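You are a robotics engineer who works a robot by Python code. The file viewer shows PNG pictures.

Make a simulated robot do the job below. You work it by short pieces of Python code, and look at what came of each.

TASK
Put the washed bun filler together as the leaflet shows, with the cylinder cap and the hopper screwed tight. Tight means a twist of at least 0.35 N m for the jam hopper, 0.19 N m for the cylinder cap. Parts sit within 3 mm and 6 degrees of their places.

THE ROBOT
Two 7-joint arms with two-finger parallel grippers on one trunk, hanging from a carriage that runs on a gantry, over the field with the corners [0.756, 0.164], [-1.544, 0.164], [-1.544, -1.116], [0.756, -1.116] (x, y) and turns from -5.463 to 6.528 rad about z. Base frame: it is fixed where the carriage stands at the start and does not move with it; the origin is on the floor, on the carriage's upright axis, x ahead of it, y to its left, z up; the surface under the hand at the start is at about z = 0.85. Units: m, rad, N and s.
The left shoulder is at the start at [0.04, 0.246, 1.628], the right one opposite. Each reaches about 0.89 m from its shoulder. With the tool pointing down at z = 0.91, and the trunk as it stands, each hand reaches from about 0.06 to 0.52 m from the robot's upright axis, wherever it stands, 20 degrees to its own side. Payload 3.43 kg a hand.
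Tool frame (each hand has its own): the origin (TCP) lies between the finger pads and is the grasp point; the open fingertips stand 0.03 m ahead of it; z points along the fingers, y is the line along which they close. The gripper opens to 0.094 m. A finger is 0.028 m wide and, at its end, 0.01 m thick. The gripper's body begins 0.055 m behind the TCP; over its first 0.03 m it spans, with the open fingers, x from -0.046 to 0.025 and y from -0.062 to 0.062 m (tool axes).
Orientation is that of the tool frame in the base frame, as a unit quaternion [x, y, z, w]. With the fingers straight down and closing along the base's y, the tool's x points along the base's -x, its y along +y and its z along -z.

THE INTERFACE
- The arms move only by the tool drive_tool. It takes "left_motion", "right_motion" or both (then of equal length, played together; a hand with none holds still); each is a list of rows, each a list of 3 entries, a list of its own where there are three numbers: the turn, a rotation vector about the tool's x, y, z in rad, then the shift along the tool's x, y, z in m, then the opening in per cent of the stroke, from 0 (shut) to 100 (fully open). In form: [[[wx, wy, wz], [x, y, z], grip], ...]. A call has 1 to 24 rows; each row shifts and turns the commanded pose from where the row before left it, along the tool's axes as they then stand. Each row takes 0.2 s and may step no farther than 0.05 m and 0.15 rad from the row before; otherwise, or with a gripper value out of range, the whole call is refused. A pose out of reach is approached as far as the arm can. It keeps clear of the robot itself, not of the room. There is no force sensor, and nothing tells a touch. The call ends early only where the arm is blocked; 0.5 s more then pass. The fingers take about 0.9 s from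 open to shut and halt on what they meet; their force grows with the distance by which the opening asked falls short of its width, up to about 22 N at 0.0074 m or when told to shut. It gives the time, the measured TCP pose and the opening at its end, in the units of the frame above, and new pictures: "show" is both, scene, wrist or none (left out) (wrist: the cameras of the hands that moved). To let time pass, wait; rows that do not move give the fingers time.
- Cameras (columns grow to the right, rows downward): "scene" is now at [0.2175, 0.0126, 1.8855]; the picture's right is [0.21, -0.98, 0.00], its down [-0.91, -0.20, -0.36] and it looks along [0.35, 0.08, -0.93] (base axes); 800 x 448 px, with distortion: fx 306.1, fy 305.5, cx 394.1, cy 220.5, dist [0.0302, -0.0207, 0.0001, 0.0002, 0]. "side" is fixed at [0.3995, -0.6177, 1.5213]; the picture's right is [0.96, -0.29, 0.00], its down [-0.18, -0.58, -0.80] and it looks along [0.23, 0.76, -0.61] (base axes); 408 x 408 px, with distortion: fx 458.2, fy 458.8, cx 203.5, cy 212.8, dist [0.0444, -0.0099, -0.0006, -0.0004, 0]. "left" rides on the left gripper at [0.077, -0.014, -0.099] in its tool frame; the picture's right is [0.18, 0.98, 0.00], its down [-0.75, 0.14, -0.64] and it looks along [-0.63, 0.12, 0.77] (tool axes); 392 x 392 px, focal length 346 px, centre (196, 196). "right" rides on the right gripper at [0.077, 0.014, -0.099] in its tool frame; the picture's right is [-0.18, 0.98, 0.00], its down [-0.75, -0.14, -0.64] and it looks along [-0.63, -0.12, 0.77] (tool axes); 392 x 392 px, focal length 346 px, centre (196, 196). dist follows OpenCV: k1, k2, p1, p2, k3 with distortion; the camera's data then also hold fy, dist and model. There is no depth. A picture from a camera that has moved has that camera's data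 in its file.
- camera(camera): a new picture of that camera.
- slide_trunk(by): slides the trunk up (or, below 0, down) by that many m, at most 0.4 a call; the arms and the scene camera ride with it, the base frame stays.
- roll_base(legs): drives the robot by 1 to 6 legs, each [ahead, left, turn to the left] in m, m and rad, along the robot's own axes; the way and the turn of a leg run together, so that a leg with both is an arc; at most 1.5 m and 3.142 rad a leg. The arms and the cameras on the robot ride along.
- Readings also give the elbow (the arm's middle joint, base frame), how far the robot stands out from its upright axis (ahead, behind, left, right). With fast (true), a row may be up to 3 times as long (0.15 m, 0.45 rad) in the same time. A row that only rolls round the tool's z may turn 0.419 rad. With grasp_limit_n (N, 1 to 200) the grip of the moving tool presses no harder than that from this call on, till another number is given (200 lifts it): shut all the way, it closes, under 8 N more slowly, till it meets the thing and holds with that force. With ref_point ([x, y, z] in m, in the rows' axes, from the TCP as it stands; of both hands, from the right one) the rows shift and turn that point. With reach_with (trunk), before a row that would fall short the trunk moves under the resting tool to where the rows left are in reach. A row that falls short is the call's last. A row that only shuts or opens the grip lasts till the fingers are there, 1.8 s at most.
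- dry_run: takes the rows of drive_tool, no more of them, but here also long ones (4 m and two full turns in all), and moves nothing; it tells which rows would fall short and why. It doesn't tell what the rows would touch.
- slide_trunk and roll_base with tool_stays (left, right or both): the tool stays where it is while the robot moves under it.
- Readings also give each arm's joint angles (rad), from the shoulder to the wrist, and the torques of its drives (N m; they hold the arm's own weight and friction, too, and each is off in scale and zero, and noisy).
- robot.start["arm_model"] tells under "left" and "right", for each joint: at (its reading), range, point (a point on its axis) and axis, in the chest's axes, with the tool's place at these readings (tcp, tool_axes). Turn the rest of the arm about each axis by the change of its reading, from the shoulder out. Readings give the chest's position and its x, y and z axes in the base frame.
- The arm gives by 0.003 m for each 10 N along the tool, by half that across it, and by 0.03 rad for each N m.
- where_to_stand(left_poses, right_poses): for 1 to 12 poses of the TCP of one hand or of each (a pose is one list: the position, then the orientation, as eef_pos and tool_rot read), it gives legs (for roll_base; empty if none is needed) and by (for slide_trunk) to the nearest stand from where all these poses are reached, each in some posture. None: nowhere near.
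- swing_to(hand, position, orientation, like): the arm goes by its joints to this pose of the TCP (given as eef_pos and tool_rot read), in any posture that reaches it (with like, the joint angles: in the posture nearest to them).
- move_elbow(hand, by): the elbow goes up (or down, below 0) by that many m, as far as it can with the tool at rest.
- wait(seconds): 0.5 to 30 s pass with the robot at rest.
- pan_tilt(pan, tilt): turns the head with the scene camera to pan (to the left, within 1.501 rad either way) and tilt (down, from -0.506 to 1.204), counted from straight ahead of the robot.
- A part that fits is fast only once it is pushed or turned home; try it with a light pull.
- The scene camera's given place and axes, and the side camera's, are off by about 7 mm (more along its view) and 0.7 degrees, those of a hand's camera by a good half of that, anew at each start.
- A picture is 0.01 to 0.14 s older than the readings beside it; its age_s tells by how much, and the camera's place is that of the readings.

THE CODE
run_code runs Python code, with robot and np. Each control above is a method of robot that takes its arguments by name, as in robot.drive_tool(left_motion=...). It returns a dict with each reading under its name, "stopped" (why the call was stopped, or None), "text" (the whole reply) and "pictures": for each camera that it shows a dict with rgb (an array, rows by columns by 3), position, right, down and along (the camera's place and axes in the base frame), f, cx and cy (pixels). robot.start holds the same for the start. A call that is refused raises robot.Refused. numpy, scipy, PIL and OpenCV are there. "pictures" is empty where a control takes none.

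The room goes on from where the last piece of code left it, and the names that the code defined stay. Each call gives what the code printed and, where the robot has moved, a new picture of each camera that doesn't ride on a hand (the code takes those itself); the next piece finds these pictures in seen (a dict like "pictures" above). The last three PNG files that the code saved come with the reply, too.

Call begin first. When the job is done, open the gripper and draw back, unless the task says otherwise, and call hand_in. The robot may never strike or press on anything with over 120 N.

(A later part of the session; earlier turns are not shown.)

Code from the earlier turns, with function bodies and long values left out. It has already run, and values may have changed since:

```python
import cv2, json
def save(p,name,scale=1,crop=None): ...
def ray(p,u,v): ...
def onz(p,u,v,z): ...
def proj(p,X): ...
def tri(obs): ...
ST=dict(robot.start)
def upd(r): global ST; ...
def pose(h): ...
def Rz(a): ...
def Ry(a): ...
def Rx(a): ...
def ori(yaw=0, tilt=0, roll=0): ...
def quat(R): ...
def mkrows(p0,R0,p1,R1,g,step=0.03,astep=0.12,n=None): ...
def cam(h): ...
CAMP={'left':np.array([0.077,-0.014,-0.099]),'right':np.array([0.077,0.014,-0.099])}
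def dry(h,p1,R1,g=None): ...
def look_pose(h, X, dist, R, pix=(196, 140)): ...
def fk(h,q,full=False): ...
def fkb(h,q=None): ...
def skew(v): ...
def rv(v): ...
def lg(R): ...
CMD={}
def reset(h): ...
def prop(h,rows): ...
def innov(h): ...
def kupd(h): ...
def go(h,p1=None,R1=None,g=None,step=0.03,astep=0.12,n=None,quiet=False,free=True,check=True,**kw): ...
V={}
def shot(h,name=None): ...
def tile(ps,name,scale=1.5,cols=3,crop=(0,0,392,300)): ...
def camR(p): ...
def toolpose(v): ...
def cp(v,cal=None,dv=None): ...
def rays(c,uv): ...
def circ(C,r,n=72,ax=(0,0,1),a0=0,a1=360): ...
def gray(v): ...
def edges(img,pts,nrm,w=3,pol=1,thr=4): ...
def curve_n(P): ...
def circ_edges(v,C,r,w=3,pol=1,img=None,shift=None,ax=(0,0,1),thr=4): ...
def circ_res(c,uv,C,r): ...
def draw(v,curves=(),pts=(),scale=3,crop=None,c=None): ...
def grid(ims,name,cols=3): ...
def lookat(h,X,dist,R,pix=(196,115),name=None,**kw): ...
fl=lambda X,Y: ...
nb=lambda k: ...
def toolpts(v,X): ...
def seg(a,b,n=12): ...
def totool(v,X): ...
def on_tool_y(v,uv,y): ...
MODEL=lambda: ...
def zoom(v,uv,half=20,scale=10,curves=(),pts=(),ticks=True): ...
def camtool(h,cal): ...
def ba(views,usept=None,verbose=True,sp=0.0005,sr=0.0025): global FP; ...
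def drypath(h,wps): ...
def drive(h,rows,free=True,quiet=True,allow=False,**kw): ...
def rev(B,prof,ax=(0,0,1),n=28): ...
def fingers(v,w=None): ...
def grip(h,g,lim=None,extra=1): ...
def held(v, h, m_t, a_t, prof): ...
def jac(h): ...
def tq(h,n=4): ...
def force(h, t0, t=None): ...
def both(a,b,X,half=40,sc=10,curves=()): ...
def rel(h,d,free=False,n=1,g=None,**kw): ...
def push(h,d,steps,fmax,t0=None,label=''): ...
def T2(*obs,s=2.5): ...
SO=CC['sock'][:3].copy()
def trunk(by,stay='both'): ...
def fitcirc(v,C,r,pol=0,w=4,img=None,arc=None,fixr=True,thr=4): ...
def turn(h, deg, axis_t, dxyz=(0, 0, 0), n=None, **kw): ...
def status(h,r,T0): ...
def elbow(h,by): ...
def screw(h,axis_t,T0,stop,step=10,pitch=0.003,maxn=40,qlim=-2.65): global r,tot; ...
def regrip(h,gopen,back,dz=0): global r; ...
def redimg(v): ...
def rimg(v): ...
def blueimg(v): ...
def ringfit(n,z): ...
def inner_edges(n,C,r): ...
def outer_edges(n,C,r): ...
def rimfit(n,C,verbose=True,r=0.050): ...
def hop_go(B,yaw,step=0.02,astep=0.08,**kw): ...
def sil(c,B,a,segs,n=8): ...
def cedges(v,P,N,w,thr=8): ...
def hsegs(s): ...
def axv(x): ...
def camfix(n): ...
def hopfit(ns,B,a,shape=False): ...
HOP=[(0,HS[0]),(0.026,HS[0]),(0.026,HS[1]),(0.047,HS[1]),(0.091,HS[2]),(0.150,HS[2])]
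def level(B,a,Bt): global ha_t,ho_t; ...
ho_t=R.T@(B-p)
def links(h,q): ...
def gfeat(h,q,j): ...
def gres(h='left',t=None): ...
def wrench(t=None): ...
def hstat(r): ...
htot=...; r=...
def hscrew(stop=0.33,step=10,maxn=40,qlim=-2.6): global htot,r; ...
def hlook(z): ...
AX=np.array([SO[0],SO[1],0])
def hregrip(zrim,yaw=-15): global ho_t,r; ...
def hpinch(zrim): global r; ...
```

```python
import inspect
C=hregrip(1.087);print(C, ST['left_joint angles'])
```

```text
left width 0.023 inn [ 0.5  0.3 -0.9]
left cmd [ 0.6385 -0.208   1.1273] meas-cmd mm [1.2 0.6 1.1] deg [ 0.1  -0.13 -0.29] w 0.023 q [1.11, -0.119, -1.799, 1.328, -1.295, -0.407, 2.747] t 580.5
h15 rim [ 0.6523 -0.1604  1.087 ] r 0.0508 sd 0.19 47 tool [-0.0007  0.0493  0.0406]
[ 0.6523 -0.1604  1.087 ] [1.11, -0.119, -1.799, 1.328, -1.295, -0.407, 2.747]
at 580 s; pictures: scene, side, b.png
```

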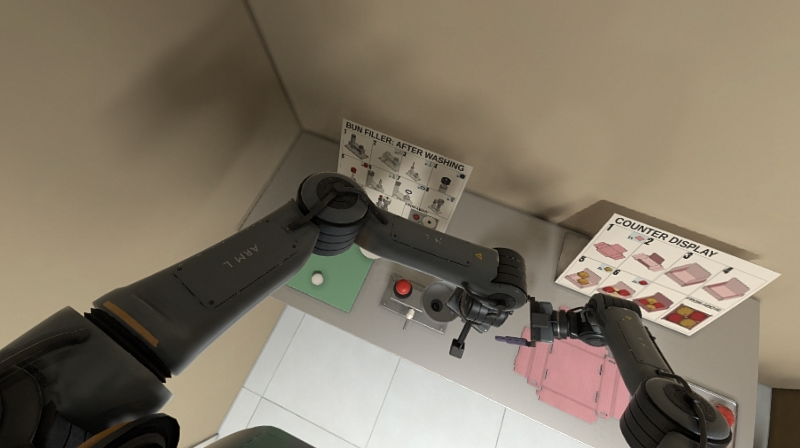

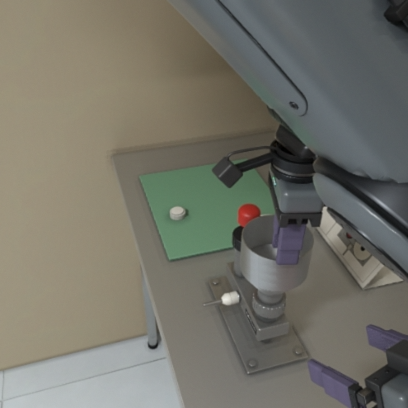

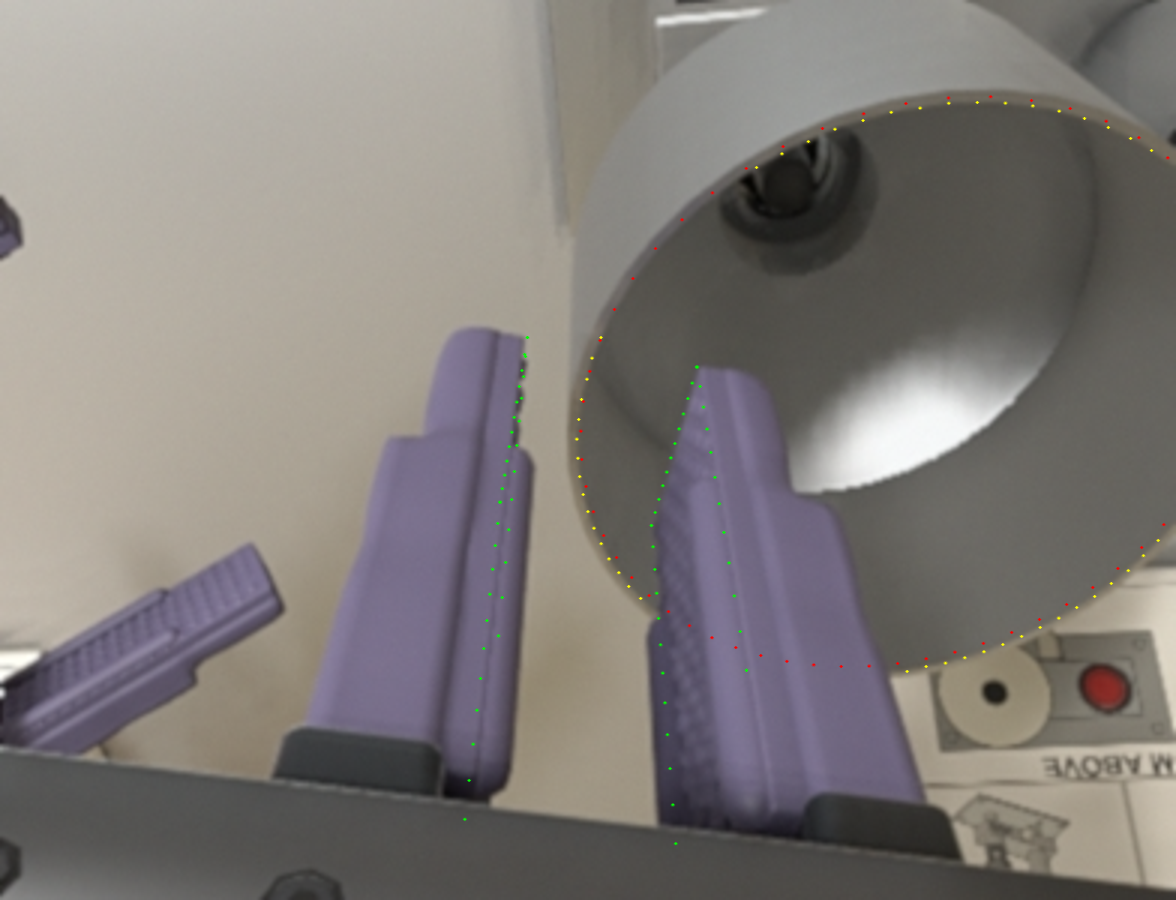

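```python
hpinch(1.087)
print(hscrew(maxn=9))
```

```text
left width 0.0117 inn [-0.  -0.7 -0.8]
left width 0.0054 inn [-1.5  0.4  0.4]
cz 1.0786 inn [-1.5  0.4  0.4] [ 0.  -0.1 -0. ] Fr -1.9 Ft 1.7 Fz -1.3 Mz -0.07 twist 0.01 q7 2.649 w 0.0054
610 cz 1.0785 inn [-1.5 -1.   0.2] [-0.1 -0.   0.2] Fr -0.3 Ft 1.1 Fz -4.4 Mz -0.12 twist -0.07 q7 2.519 w 0.0054
620 cz 1.0783 inn [-0.4 -1.2  0.3] [ 0. -0. -0.] Fr -1.8 Ft -2.0 Fz -2.4 Mz -0.06 twist -0.16 q7 2.388 w 0.0054
630 cz 1.0782 inn [-0.3 -0.6  0.1] [-0.2 -0.1  0.1] Fr -0.5 Ft -1.4 Fz -3.0 Mz -0.04 twist -0.10 q7 2.255 w 0.0054
640 cz 1.0780 inn [-1.7 -0.3  0.6] [-0.1  0.  -0. ] Fr 0.3 Ft -0.3 Fz -3.1 Mz -0.02 twist -0.04 q7 2.126 w 0.0054
650 cz 1.0779 inn [ 0.7 -0.3  0.5] [-0.1 -0.1  0.1] Fr 0.2 Ft -1.0 Fz -3.5 Mz -0.08 twist -0.12 q7 1.986 w 0.0054
660 cz 1.0778 inn [-0.1 -0.5  0.5] [-0.1 -0.1 -0.1] Fr 1.2 Ft -2.3 Fz -3.5 Mz -0.12 twist -0.23 q7 1.84 w 0.0054
670 cz 1.0777 inn [-0.3 -0.   0.6] [-0.2  0.   0.3] Fr -0.0 Ft 1.5 Fz -4.2 Mz -0.15 twist -0.08 q7 1.703 w 0.0054
680 cz 1.0776 inn [1.5 1.8 1.1] [-0.2  0.   0. ] Fr -0.1 Ft 2.8 Fz -5.6 Mz -0.15 twist -0.01 q7 1.548 w 0.0054
690 cz 1.0776 inn [0.3 0.9 1.7] [-0.1 -0.1  0.3] Fr -0.7 Ft 0.3 Fz -3.9 Mz -0.10 twist -0.08 q7 1.363 w 0.0054
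count
at 591 s; pictures: scene, side
```

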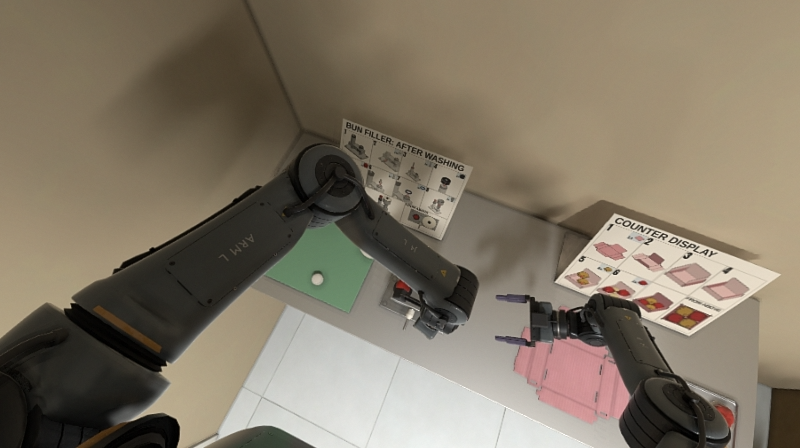

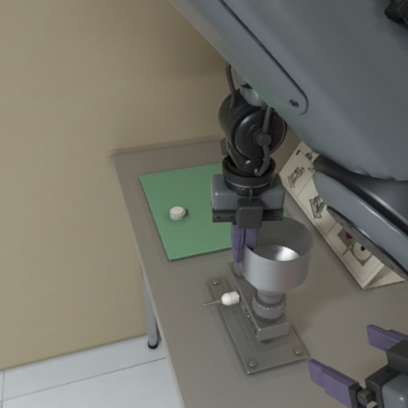

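```python
print(hscrew(step=5,maxn=16))
```

```text
695 cz 1.0778 inn [-0.9  0.6  1. ] [0.  0.2 0.2] Fr -1.5 Ft 0.0 Fz -4.6 Mz -0.15 twist -0.15 q7 1.279 w 0.0054
700 cz 1.0778 inn [ 0.2 -0.6  0.1] [0.1 0.1 0.5] Fr -0.8 Ft 1.2 Fz -3.8 Mz -0.18 twist -0.12 q7 1.204 w 0.0054
705 cz 1.0777 inn [ 0.7 -1.7  1.9] [-0.1  0.1  0.5] Fr -1.4 Ft -0.6 Fz -4.3 Mz -0.38 twist -0.41 q7 1.089 w 0.0054
twist
at 593 s; pictures: scene, side
```

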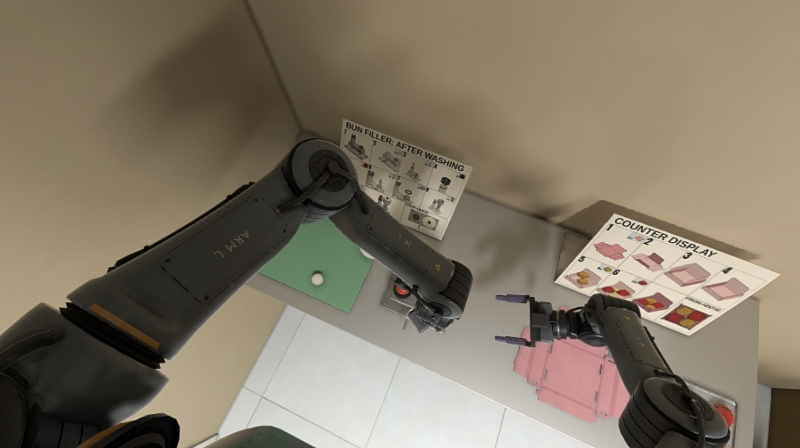

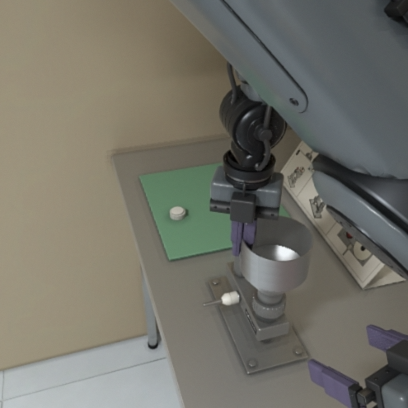

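```python
for i in range(8):
    r=turn('left',2,ho_t);htot+=2;print(htot,end=' ');W,M=hstat(r);print('     t7',ST['left_joint torques'][6])
    if M<-0.8 or np.linalg.norm(W[:3])>16: break
hlook(0.936)
```

```text
707 cz 1.0777 inn [-0.6 -0.4  0.7] [0.  0.2 0.6] Fr -0.6 Ft -0.5 Fz -4.3 Mz -0.45 twist -0.47 q7 1.058 w 0.0054
     t7 -0.17
709 cz 1.0777 inn [ 0.4 -0.2  0.1] [-0.1  0.1  0.9] Fr -0.9 Ft -0.2 Fz -5.5 Mz -0.45 twist -0.45 q7 1.028 w 0.0054
     t7 -0.17
711 cz 1.0777 inn [ 0.8 -0.5 -0.1] [0.  0.1 0.8] Fr 2.2 Ft -2.6 Fz -2.6 Mz -0.41 twist -0.54 q7 0.993 w 0.0054
     t7 -0.14
713 cz 1.0777 inn [-0.1 -1.  -0.4] [0.  0.1 1. ] Fr 1.7 Ft -2.9 Fz -2.3 Mz -0.51 twist -0.66 q7 0.965 w 0.0057
     t7 -0.24
715 cz 1.0777 inn [-0.2 -0.5  0. ] [-0.2  0.   1. ] Fr 0.9 Ft -1.9 Fz -3.2 Mz -0.49 twist -0.58 q7 0.93 w 0.0059
     t7 -0.21
717 cz 1.0777 inn [-1.8 -1.4  0.2] [-0.1  0.2  1.1] Fr -0.4 Ft -2.1 Fz -4.2 Mz -0.47 twist -0.58 q7 0.888 w 0.0059
     t7 -0.19
719 cz 1.0777 inn [-0.4 -0.9 -0.4] [-0.3  0.1  0.9] Fr -0.7 Ft -3.4 Fz -2.8 Mz -0.50 twist -0.67 q7 0.852 w 0.0059
     t7 -0.23
721 cz 1.0777 inn [-1.5 -0.7  0.6] [-0.2  0.2  1.2] Fr 2.2 Ft -4.0 Fz -2.2 Mz -0.46 twist -0.66 q7 0.82 w 0.0061
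     t7 -0.19
at 597 s; pictures: scene, side, a.png
```

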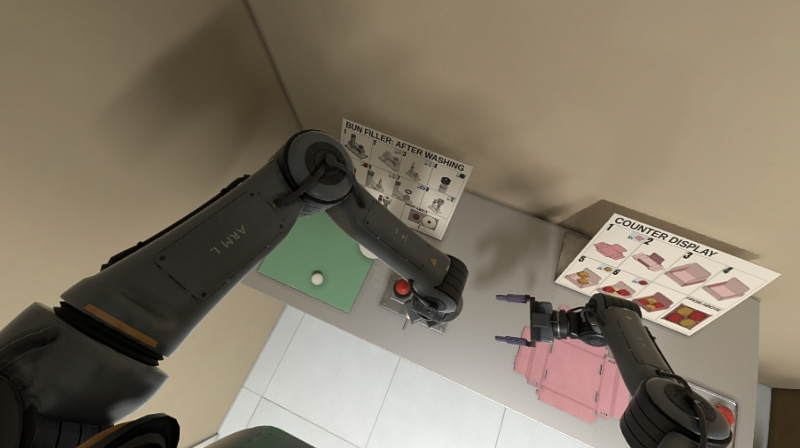

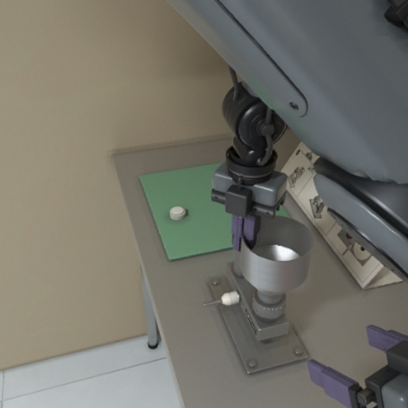

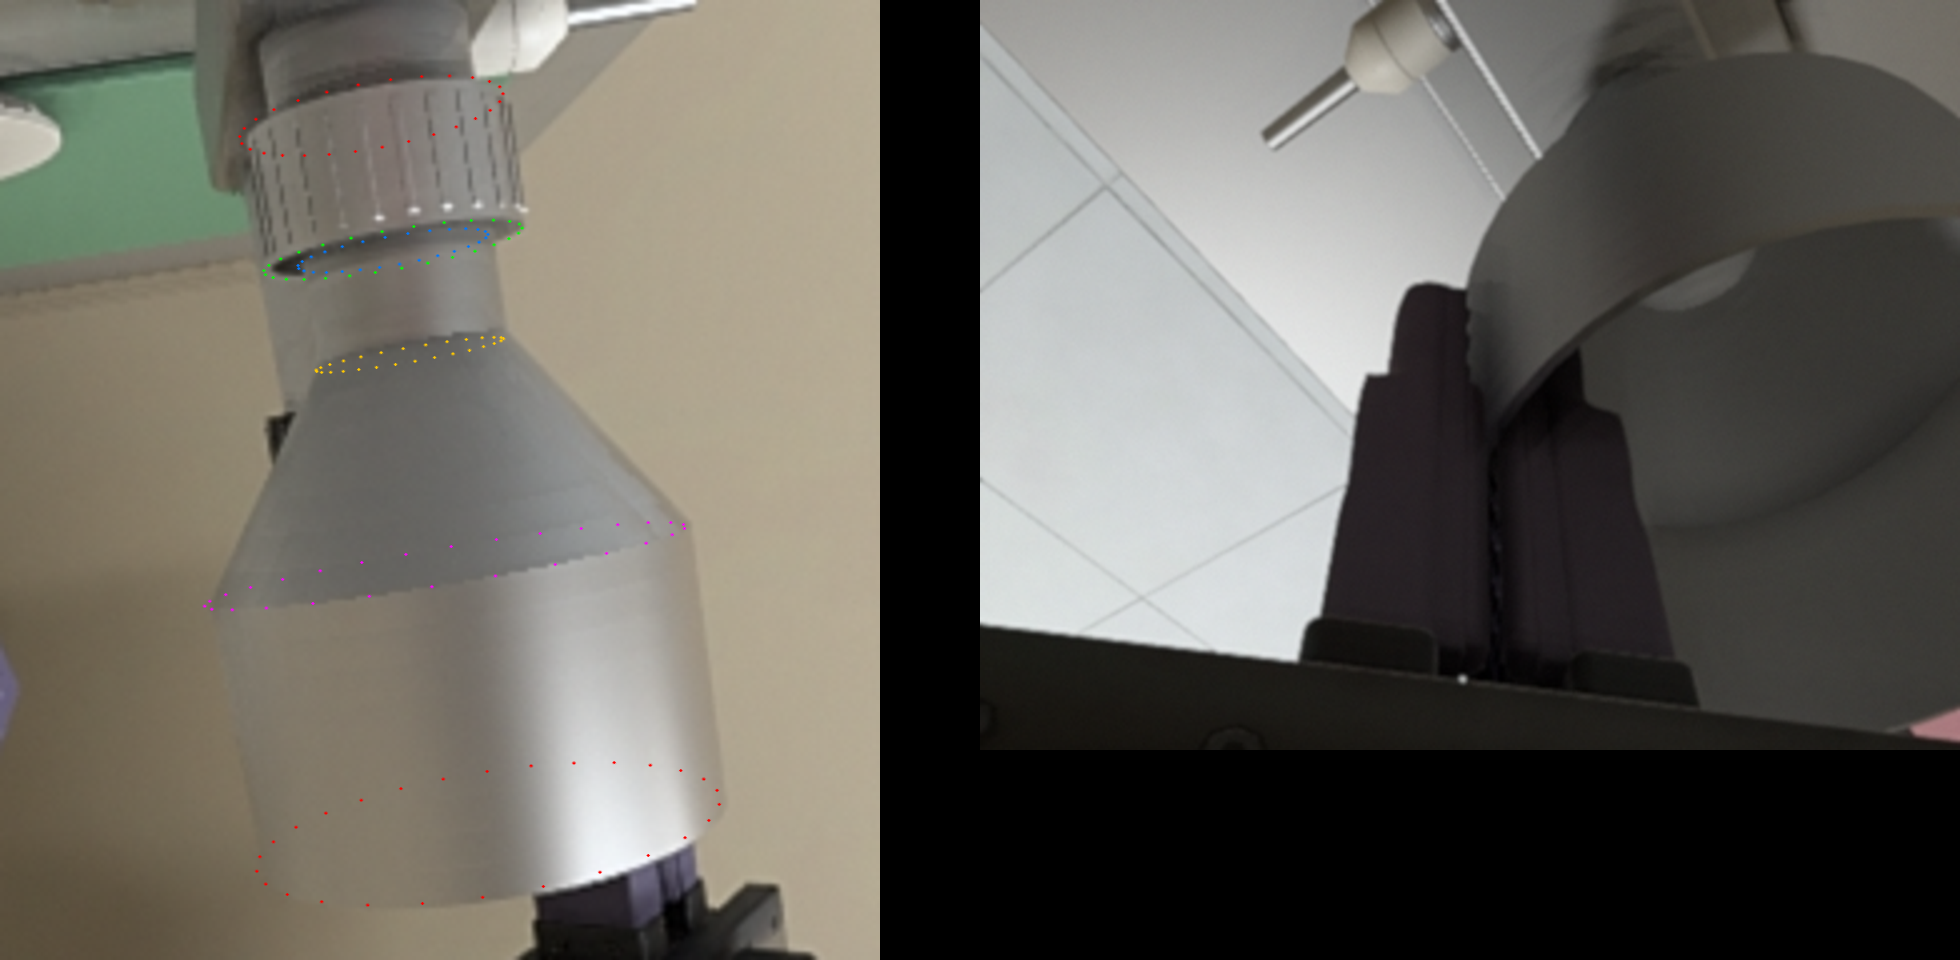

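```python
def knurl(v):
    c=cp(v) if False else v
    P=cp(v)['position'] if isinstance(cp(v),dict) else None
    return P
ims=[]
def kn(name):
    v=V[name];p=np.array(v['position']);a0=np.arctan2(p[1]-SO[1],p[0]-SO[0])
    A=a0+np.radians(np.arange(-60,60,0.25));rows=[]
    for z in np.arange(0.940,0.958,0.001):
        X=np.c_[SO[0]+0.027*np.cos(A),SO[1]+0.027*np.sin(A),np.full(len(A),z)]
        uv=np.array(proj(v,X),np.float32).reshape(-1,2)
        rows.append(cv2.remap(v['rgb'].astype(np.float32).mean(2),uv[None,:,0].copy(),uv[None,:,1].copy(),cv2.INTER_CUBIC)[0])
    return np.array(rows)
import cv2
K=[kn('h13')]
for i in range(3):
    r=turn('left',2,ho_t);htot+=2;print(htot,end=' ');W,M=hstat(r);print('     t7',ST['left_joint torques'][6])
    shot('right','h13');V['h13']['dv']=V['h12']['dv'].copy();K.append(kn('h13'))
    if M<-0.85 or np.linalg.norm(W[:3])>16: break
im=np.vstack([np.vstack([k,np.zeros((2,k.shape[1]))]) for k in K])
im=np.clip((im-80)*2,0,255).astype(np.uint8)
cv2.imwrite('a.png',cv2.resize(im,None,fx=3,fy=6,interpolation=cv2.INTER_LINEAR))
```

```text
723 cz 1.0777 inn [-1.8 -1.   0.2] [-0.4 -0.   1. ] Fr 0.6 Ft -3.6 Fz -4.0 Mz -0.47 twist -0.65 q7 0.768 w 0.0064
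     t7 -0.2
725 cz 1.0777 inn [-3.1 -2.   0.1] [-0.3 -0.1  1. ] Fr -0.5 Ft -5.4 Fz -4.7 Mz -0.49 twist -0.76 q7 0.737 w 0.0069
     t7 -0.21
727 cz 1.0777 inn [-4.4 -3.1  0.1] [-0.4  0.2  0.9] Fr 2.1 Ft -7.6 Fz -2.7 Mz -0.45 twist -0.83 q7 0.703 w 0.0078
     t7 -0.17
at 599 s; pictures: scene, side, a.png
```

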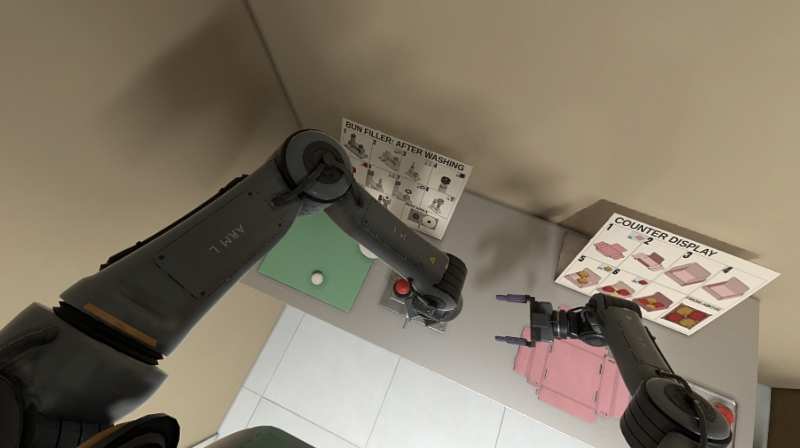

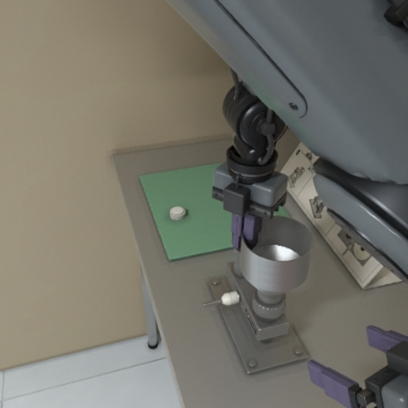

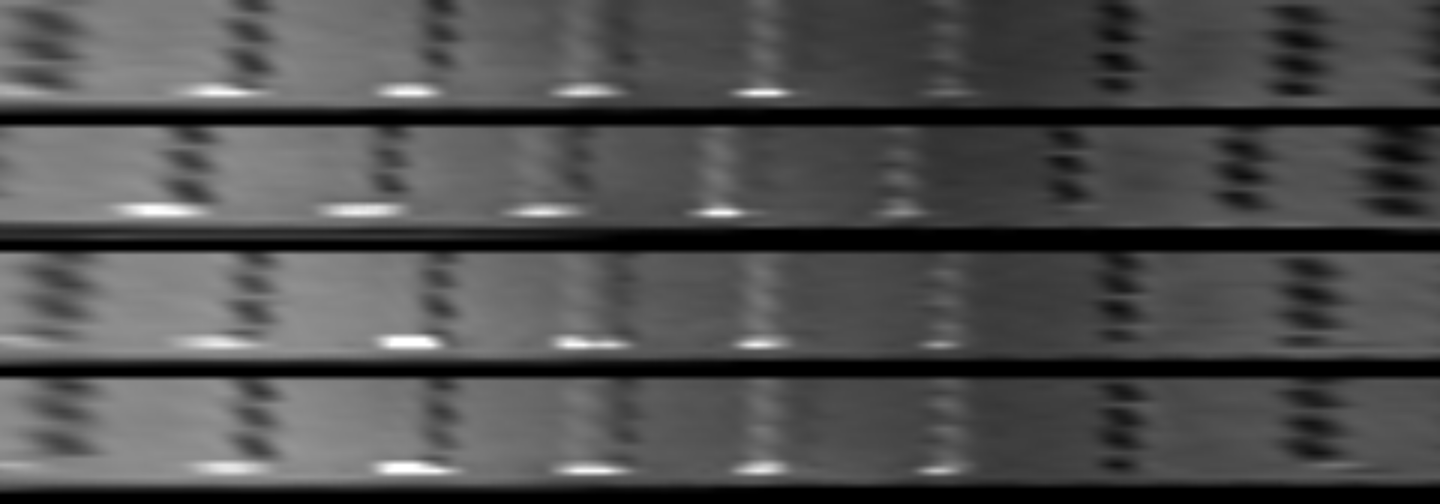

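```python
for i in range(2):
    r=turn('left',-2.5,ho_t);W,M=hstat(r)
grip('left',24,None,3)
r=rel('left',[0,0,0.03],n=3,free=True);print(np.round(r['inn'][:3]*1000,1))
r=rel('left',[0,0,0.05],n=3,free=True);status('left')
shot('right','h13');V['h13']['dv']=V['h12']['dv'].copy();K.append(kn('h13'))
im=np.vstack([np.vstack([k,np.zeros((2,k.shape[1]))]) for k in K])
im=np.clip((im-80)*2,0,255).astype(np.uint8)
cv2.imwrite('b.png',cv2.resize(im,None,fx=3,fy=6,interpolation=cv2.INTER_LINEAR))
hlook(0.936)
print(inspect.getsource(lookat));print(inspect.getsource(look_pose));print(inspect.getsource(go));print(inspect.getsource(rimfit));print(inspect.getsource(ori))
```

```text
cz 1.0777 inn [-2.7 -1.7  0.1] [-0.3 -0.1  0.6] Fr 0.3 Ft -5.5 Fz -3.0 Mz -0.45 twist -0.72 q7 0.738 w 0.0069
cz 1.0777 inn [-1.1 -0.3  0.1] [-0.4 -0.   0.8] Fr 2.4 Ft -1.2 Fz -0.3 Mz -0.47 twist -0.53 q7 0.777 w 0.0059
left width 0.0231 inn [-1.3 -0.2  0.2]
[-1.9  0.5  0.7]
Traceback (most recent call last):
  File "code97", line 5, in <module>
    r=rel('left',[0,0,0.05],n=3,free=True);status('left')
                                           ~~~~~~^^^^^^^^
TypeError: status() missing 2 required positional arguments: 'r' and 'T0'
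at 603 s; pictures: scene, side
```

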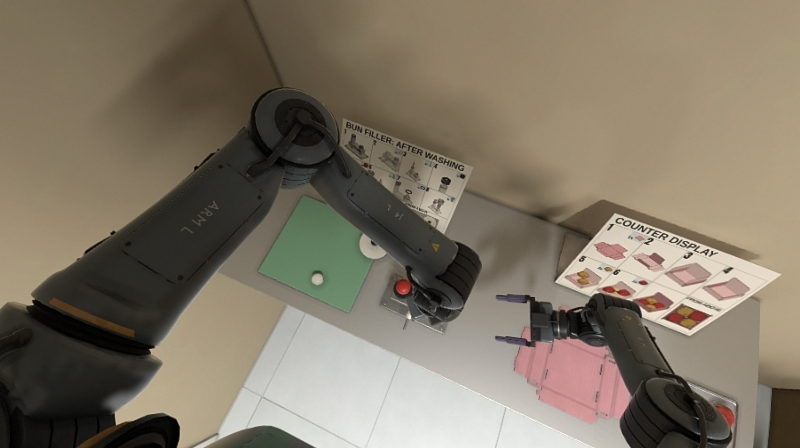

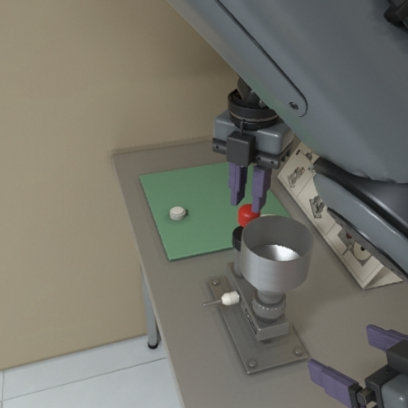

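```python
shot('right','h13');V['h13']['dv']=V['h12']['dv'].copy();K.append(kn('h13'))
im=np.vstack([np.vstack([k,np.zeros((2,k.shape[1]))]) for k in K])
im=np.clip((im-80)*2,0,255).astype(np.uint8)
cv2.imwrite('b.png',cv2.resize(im,None,fx=3,fy=6,interpolation=cv2.INTER_LINEAR))
hlook(0.936)
print(CMD['left'][0],ST['left_joint angles'],AX,HOP)
```

```text
[ 0.6157 -0.1244  1.1575] [1.431, 0.028, -2.11, 1.777, -1.056, -0.246, 0.895] [ 0.6508 -0.1605  0.    ] [(0, np.float64(0.027015200954266724)), (0.026, np.float64(0.027015200954266724)), (0.026, np.float64(0.019913000925910106)), (0.047, np.float64(0.019913000925910106)), (0.091, np.float64(0.05190409543466214)), (0.15, np.float64(0.05190409543466214))]
at 603 s; pictures: b.png, a.png
```

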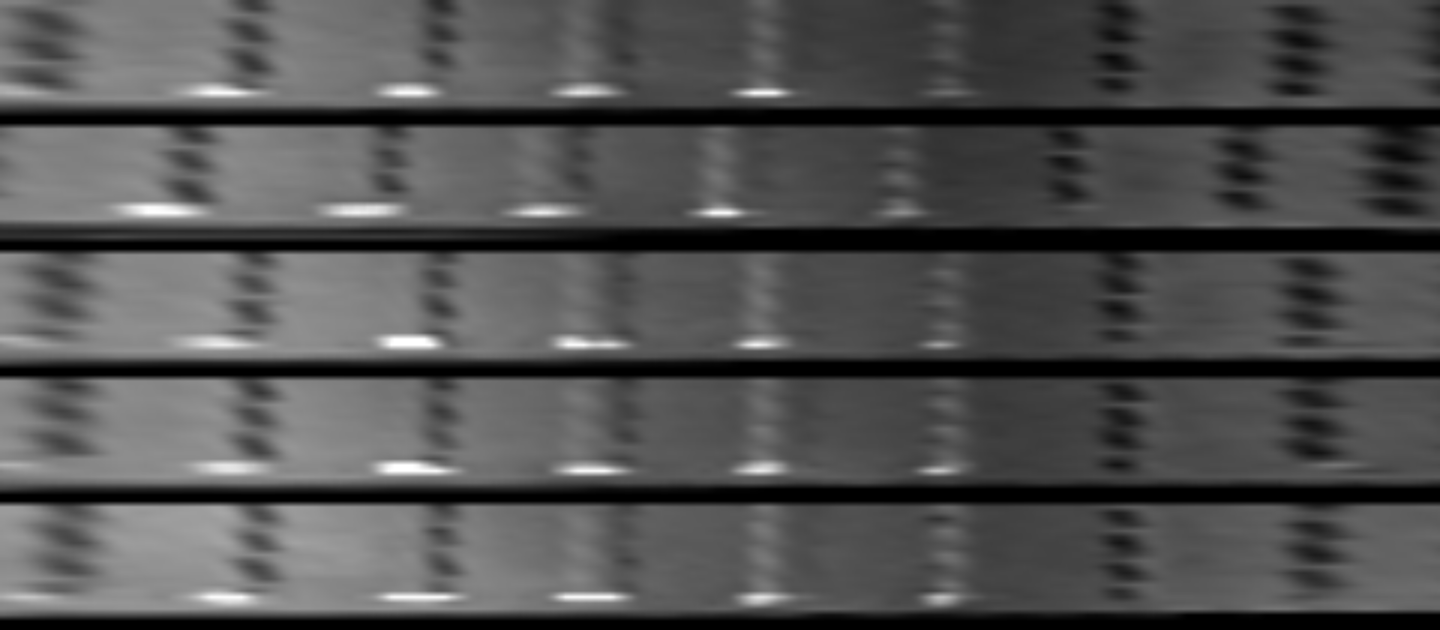

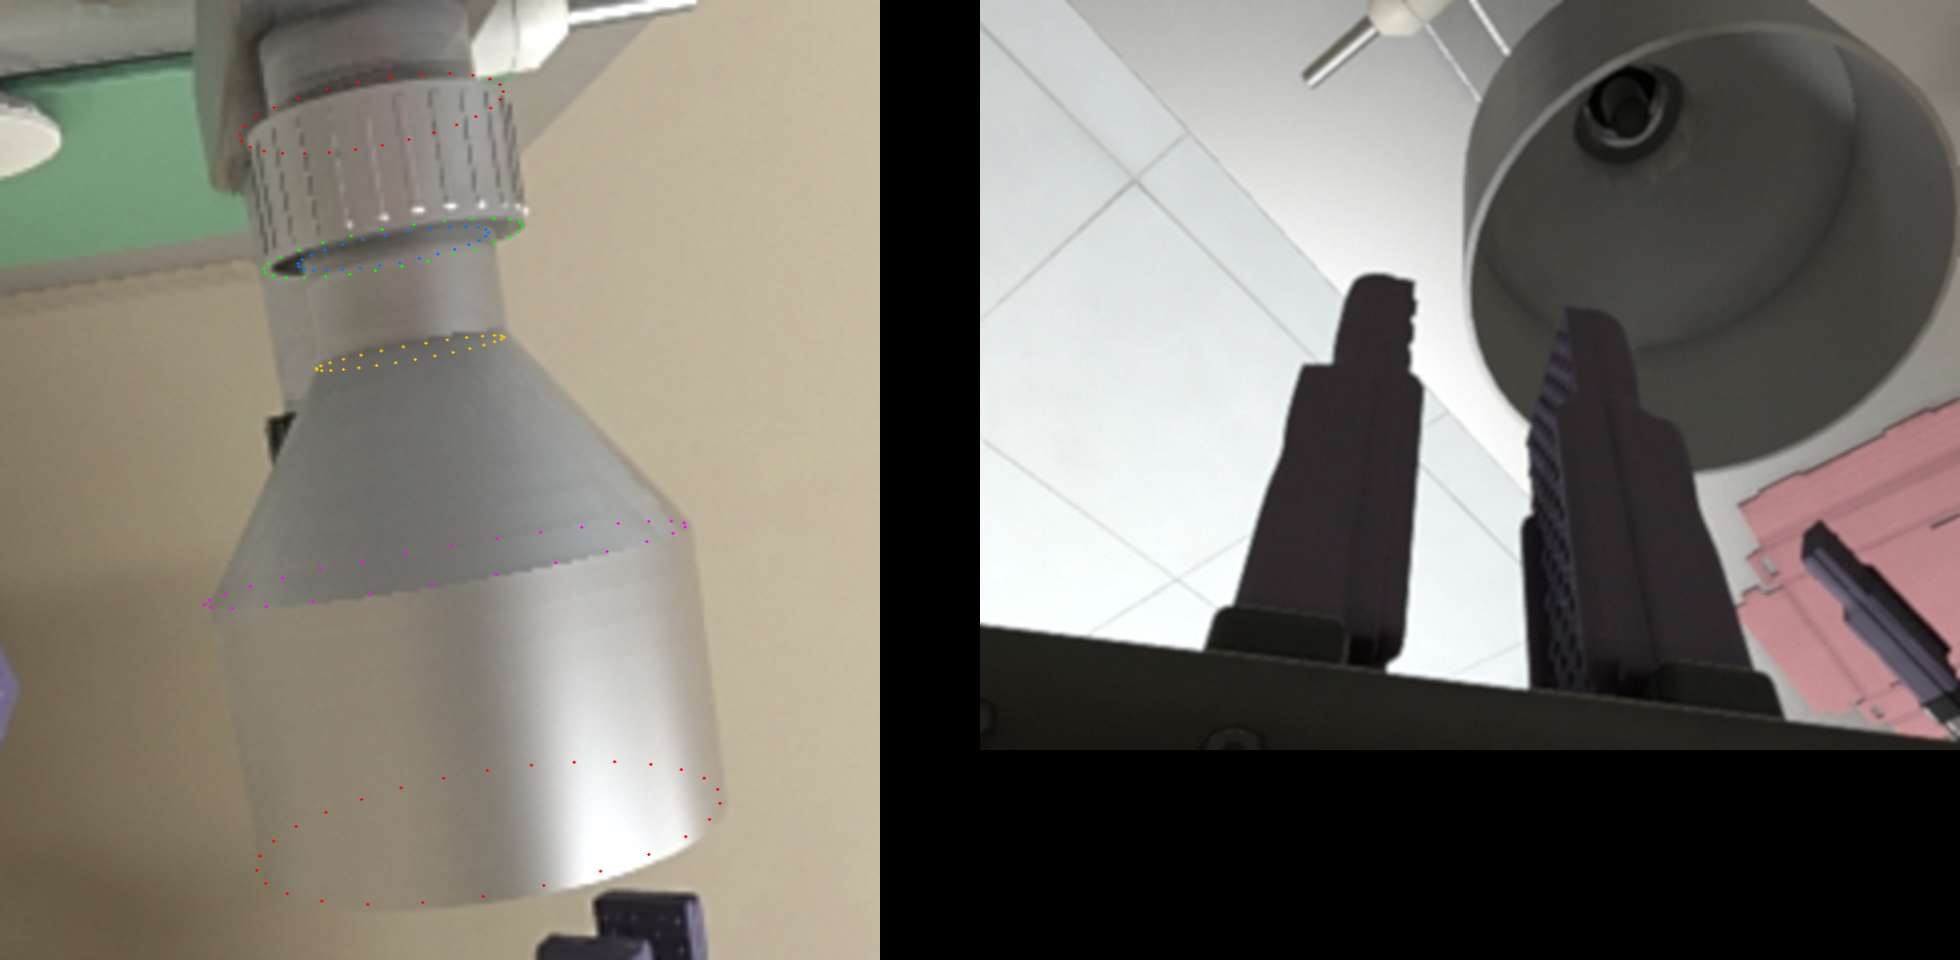

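```python
L0=np.array([0.771,0.091,0.88])
R=ori(-35)
t1=look_pose('left',L0,0.27,R,(196,115));print(t1)
print(drypath('left',[([0.66,-0.02,1.16],ori(-80),10),([t1[0],t1[1],1.12],R,10),(t1,R,4)]))
go('left',[0.66,-0.02,1.16],ori(-80),g=100)
go('left',[t1[0],t1[1],1.12],R)
go('left',t1,R)
shot('left','l1');print(ST['left_elbow'] if 'left_elbow' in ST else [k for k in ST])
grid([draw(V['l1'],[circ([0.771,0.091,0.87],0.053,60),circ([0.771,0.091,0.897],0.011,20)],[],3)],'a')
```

```text
[0.7314 0.1079 1.0222]
every row is in reach
left cmd [ 0.6602 -0.0199  1.1599] meas-cmd mm [ 0.9  0.2 -0.4] deg [ 0.01 -0.16  0.3 ] w 0.0941 q [1.379, 0.384, -2.018, 1.848, -1.112, -0.311, 1.613] t 605.4
left cmd [0.7316 0.1075 1.1208] meas-cmd mm [ 0.3 -1.   1.8] deg [ 0.07 -0.14 -0.06] w 0.0941 q [1.3, 0.649, -1.979, 1.632, -1.009, -0.251, 1.913] t 607.4
left cmd [0.7314 0.1075 1.0219] meas-cmd mm [-0.2 -1.  -1. ] deg [ 0.11 -0.03 -0.28] w 0.0941 q [1.126, 0.52, -2.032, 1.339, -0.822, -0.232, 1.777] t 608.6
[0.6127, 0.2827, 1.4816]
at 609 s; pictures: scene, side, a.png
```

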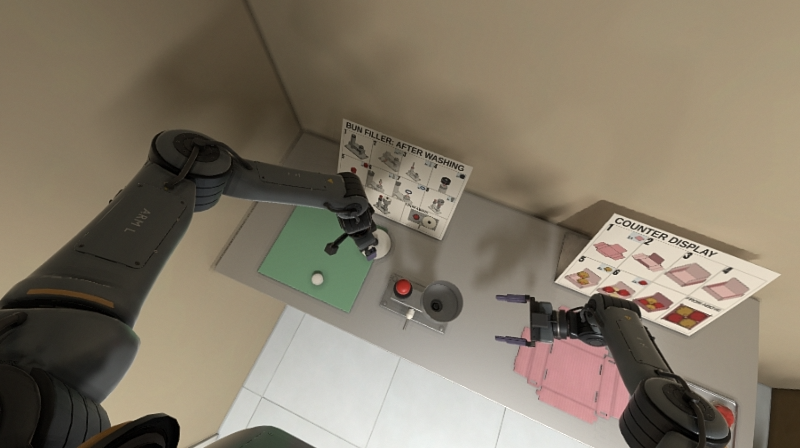

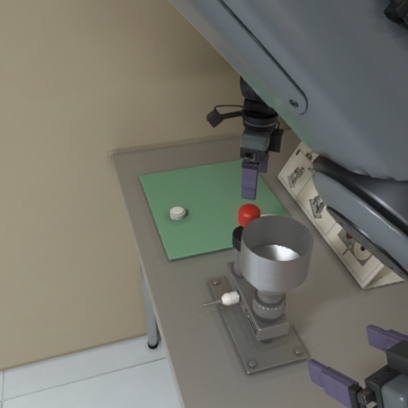

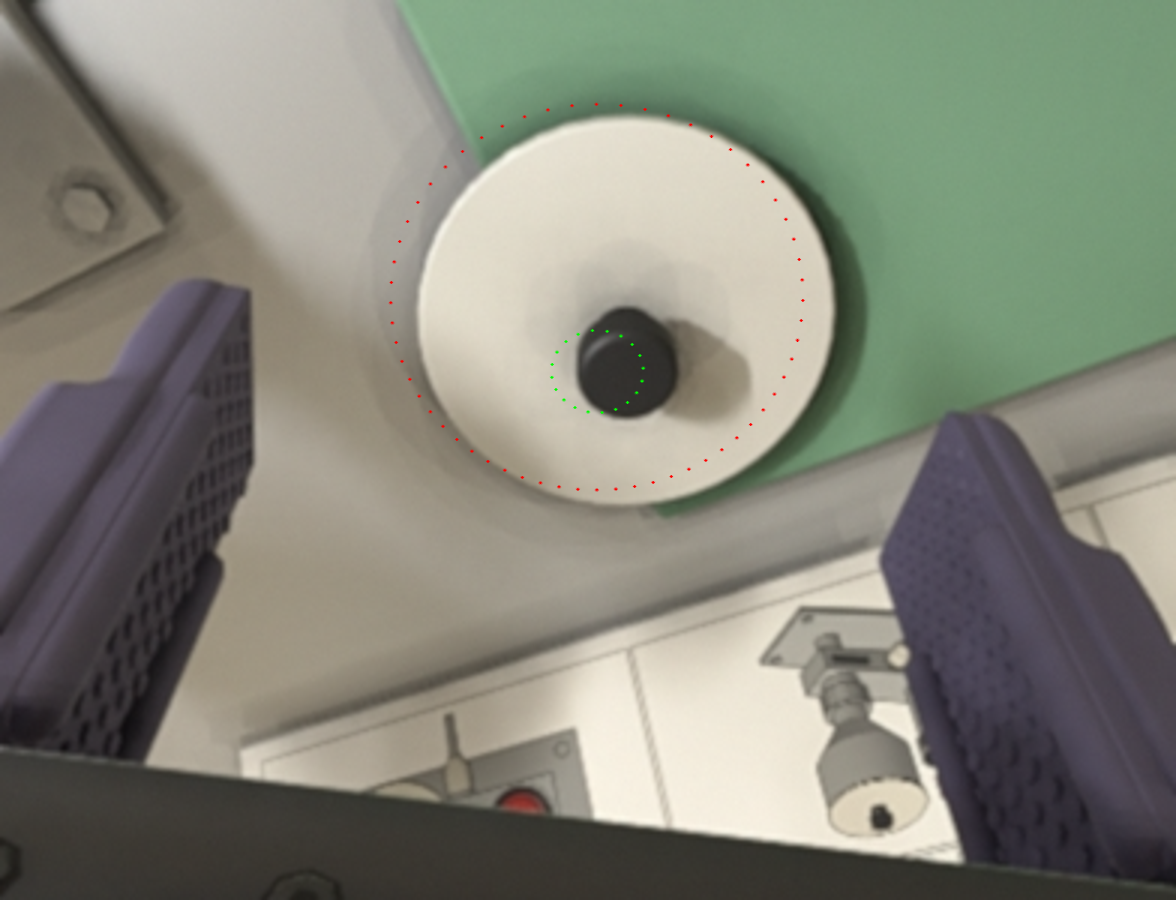

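```python
L0=np.array([0.778,0.097,0.88])
Ra=ori(-15,28);ta=look_pose('left',L0,0.25,Ra,(196,130));print(ta, ta+Ra@CAMP['left'], ta+Ra@[0,0,0.03])
Rb=ori(-95,0);tb=look_pose('left',L0,0.22,Rb,(196,130));print(tb, tb+Rb@CAMP['left'])
print(drypath('left',[(ta,Ra,8),(tb+[0,0,0.02],Rb,14),(tb,Rb,1)]))
```

```text
[0.6855 0.1126 0.9657] [0.5713 0.1287 1.0169] [0.6991 0.109  0.9392]
[0.7743 0.1254 0.9733] [0.7671 0.2033 1.0723]
every row is in reach
at 609 s; pictures: scene, side
```

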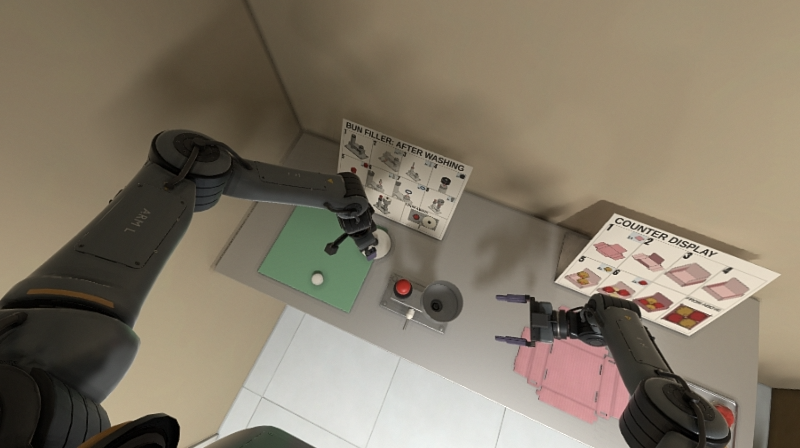

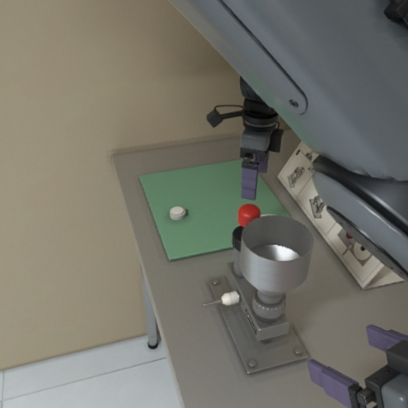

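```python
go('left',ta,Ra);shot('left','l2');print(ST['left_elbow'])
go('left',tb+[0,0,0.02],Rb);go('left',tb,Rb);shot('left','l3');print(ST['left_elbow'])
grid([draw(V[n],[circ([0.778,0.097,0.87],0.053,60),circ([0.778,0.097,0.897],0.011,20)],[],4,(90,30,310,230)) for n in ['l2','l3']],'a')
```

```text
left cmd [0.6859 0.113  0.9657] meas-cmd mm [1.6 1.2 0.1] deg [-0.01  0.24  0.43] w 0.0941 q [0.841, 0.698, -2.11, 1.482, 0.054, -0.595, 1.714] t 610.1
[0.5366, 0.3325, 1.4318]
left cmd [0.7744 0.1252 0.9939] meas-cmd mm [ 0.3 -0.9  1.7] deg [-0.   -0.    0.22] w 0.0941 q [1.141, 0.389, -2.18, 1.066, -0.714, -0.024, 0.712] t 613.1
left cmd [0.7742 0.1253 0.9733] meas-cmd mm [-0.5 -0.4  0. ] deg [ 0.   -0.    0.22] w 0.0941 q [1.089, 0.349, -2.183, 0.969, -0.686, 0.002, 0.686] t 613.8
[0.6217, 0.2285, 1.4603]
at 614 s; pictures: scene, side, a.png
```

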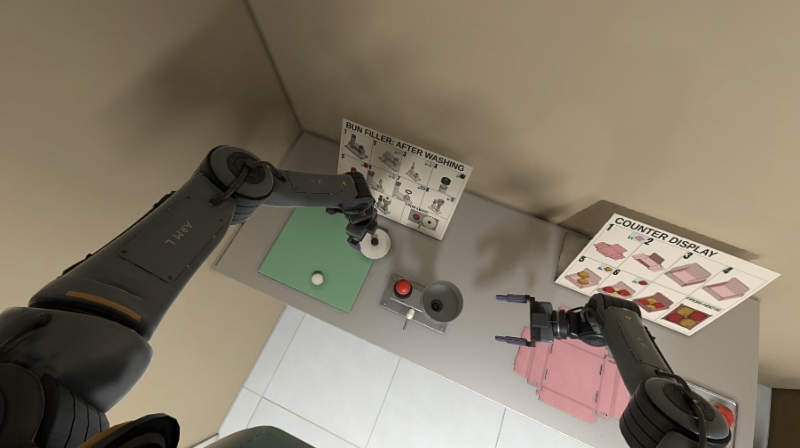

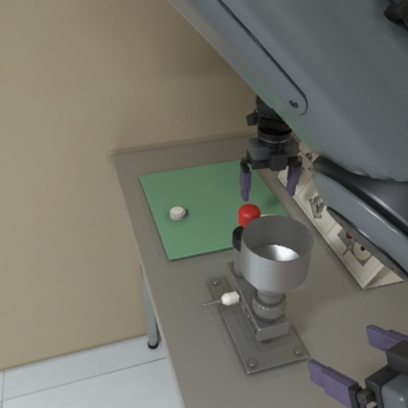

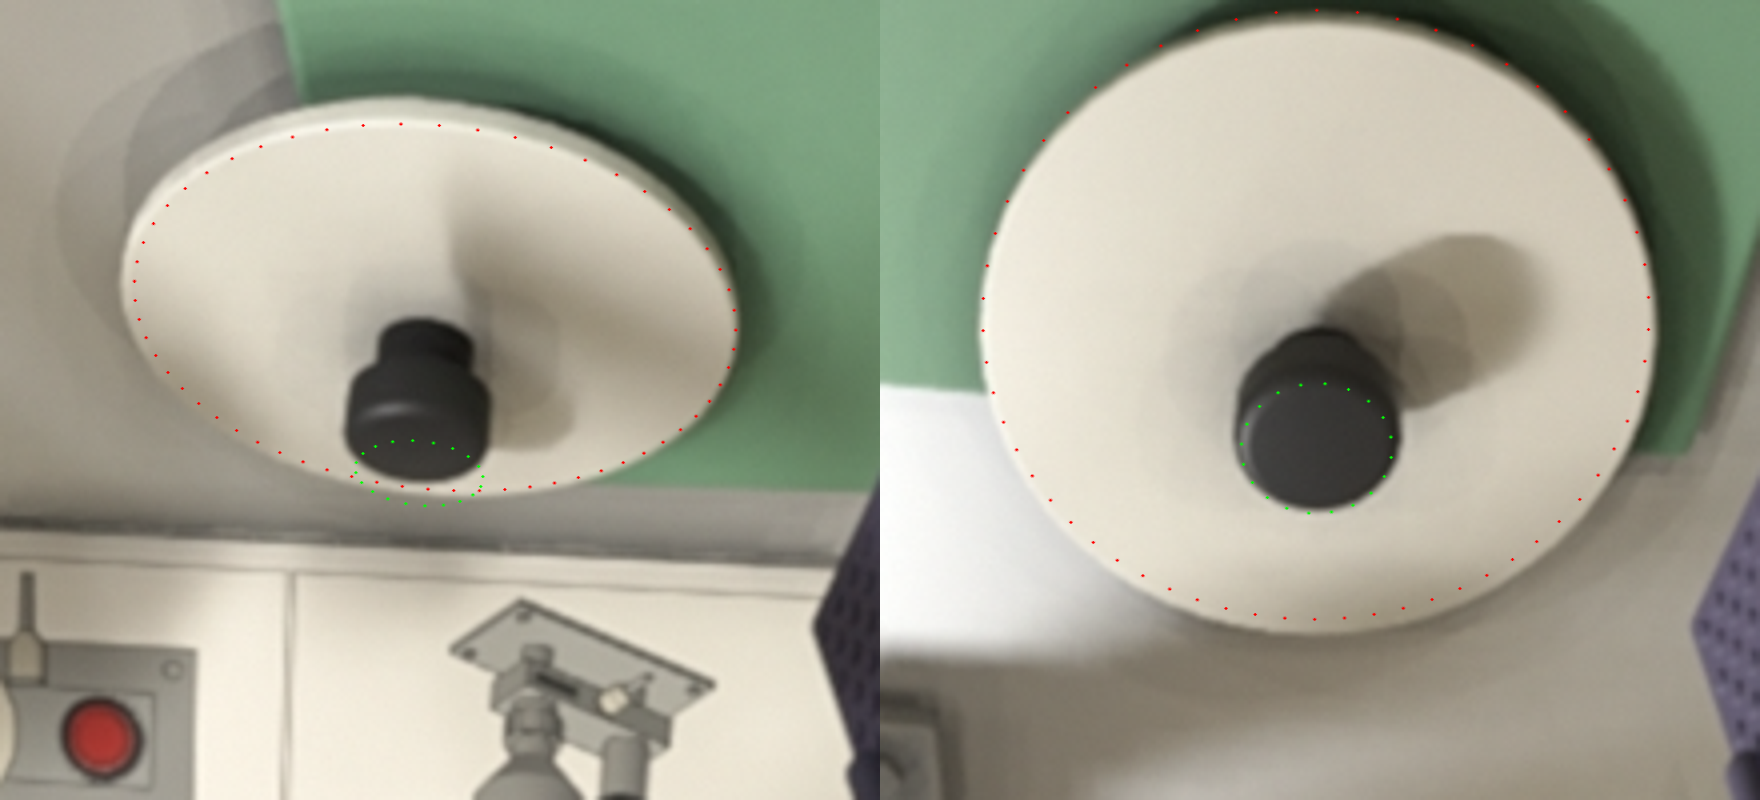

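```python
from scipy.optimize import least_squares
from scipy.spatial import ConvexHull
from scipy.ndimage import map_coordinates
def hull2(c,Xs):
    P=np.vstack([np.atleast_2d(proj(c,X)) for X in Xs]);H=ConvexHull(P);return P[H.vertices],H.equations
def sd(eq,E): return (E@eq[:,:2].T+eq[:,2]).max(1)
def lidmodel(x):
    B=x[:3];ax=np.array([x[3],x[4],1]);ax/=np.linalg.norm(ax)
    rd,t,h1,h2,rh,rs=x[5:11]
    disc=rev(B,[(0,rd-0.0004),(-0.0005,rd),(-t,rd)],ax,120)
    head=rev(B,[(h1,rh-0.001),(h1+0.001,rh),(h2-0.001,rh),(h2,rh-0.001)],ax,60)
    stem=rev(B,[(0,rs),(h1+0.002,rs)],ax,60)
    return disc,head,stem
def hullpts(P,n):
    P=np.vstack([P,P[:1]]);s=np.r_[0,np.cumsum(np.linalg.norm(np.diff(P,axis=0),axis=1))];u=np.linspace(0,s[-1],n,endpoint=False)
    Q=np.c_[np.interp(u,s,P[:,0]),np.interp(u,s,P[:,1])];T=np.roll(Q,-1,0)-np.roll(Q,1,0);N=np.c_[T[:,1],-T[:,0]];N/=np.linalg.norm(N,axis=1)[:,None]
    return Q,N
def darkcontour(v,uv,half=40):
    g=v['rgb'].astype(np.float32).mean(2);u0,v0=int(uv[0])-half,int(uv[1])-half;u0=max(u0,0);v0=max(v0,0)
    s=cv2.resize(g[v0:v0+2*half,u0:u0+2*half],None,fx=6,fy=6,interpolation=cv2.INTER_CUBIC)
    m=(s<95).astype(np.uint8);cs,_=cv2.findContours(m,cv2.RETR_EXTERNAL,cv2.CHAIN_APPROX_NONE)
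    q=((uv[0]-u0)*6,(uv[1]-v0)*6);c=max(cs,key=lambda c:cv2.pointPolygonTest(c,(float(q[0]),float(q[1])),True))[:,0]
    return (c[::12]+0.5)/6+[u0,v0]
x=np.array([0.778,0.096,0.870,0,0,0.054,0.004,0.010,0.023,0.012,0.008])
names=['l1','l2','l3'];EK={};ED={}
for n in names: EK[n]=darkcontour(V[n],proj(cp(V[n]),x[:3]+[0,0,0.018]))
def res(y,names):
    x=y[:11];disc,head,stem=lidmodel(x);out=[]
    for i,n in enumerate(names):
        dv=y[11+6*i:17+6*i];c=cp(V[n],dv=dv)
        out+=[sd(hull2(c,disc)[1],ED[n]),np.minimum(sd(hull2(c,head)[1],EK[n]),sd(hull2(c,stem)[1],EK[n])),dv[:3]/0.0005*1.5,dv[3:]/0.003*1.5]
    return np.concatenate(out)
y=np.r_[x,np.zeros(18)]
for it in range(3):
    disc,head,stem=lidmodel(y[:11])
    for i,n in enumerate(names):
        c=cp(V[n],dv=y[11+6*i:17+6*i]);Q,N=hullpts(hull2(c,disc)[0],70);E=cedges(V[n],Q,N,5 if it==0 else 2);E=E[~np.isnan(E[:,0])]
        ED[n]=E[sd(hull2(c,head)[1],E)>4]
    s=least_squares(res,y,args=(names,),loss='soft_l1',f_scale=0.4,x_scale=np.r_[[0.001]*3,0.01,0.01,[0.001]*6,np.tile([.001]*3+[.003]*3,3)],diff_step=None);y=s.x
    print(np.round(y[:11],4),np.std(s.fun))
print(np.round(y[11:].reshape(3,6)*1000,1))
LX=y[:11].copy();disc,head,stem=lidmodel(LX)
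for i,n in enumerate(names): V[n]['dv']=y[11+6*i:17+6*i].copy()
grid([draw(V[n],[disc[0][::2],disc[2][::2],head[1][::2],head[3][::2],stem[0][::2]],[ED[n],EK[n]],3,(90,20,310,220)) for n in names],'a',3)
```

```text
[ 0.7789  0.0959  0.8701  0.0122 -0.0008  0.0541  0.0057  0.0066  0.0199  0.0125  0.0094] 1.8147973087414986
[0.7788 0.0959 0.8702 0.013  0.0001 0.054  0.0058 0.0068 0.0199 0.0126 0.0094] 1.755964480576473
[0.7788 0.0959 0.8704 0.0133 0.0001 0.054  0.0059 0.0068 0.0198 0.0126 0.0094] 1.7379136567844433
[[ 0.  -0.1  0.1 -0.2 -0.5 -0.2]
 [ 0.2 -0.  -0.5 -0.4  1.3 -0. ]
 [-0.2  1.4  0.1  0.5  0.  -0.1]]
at 614 s; pictures: a.png
```

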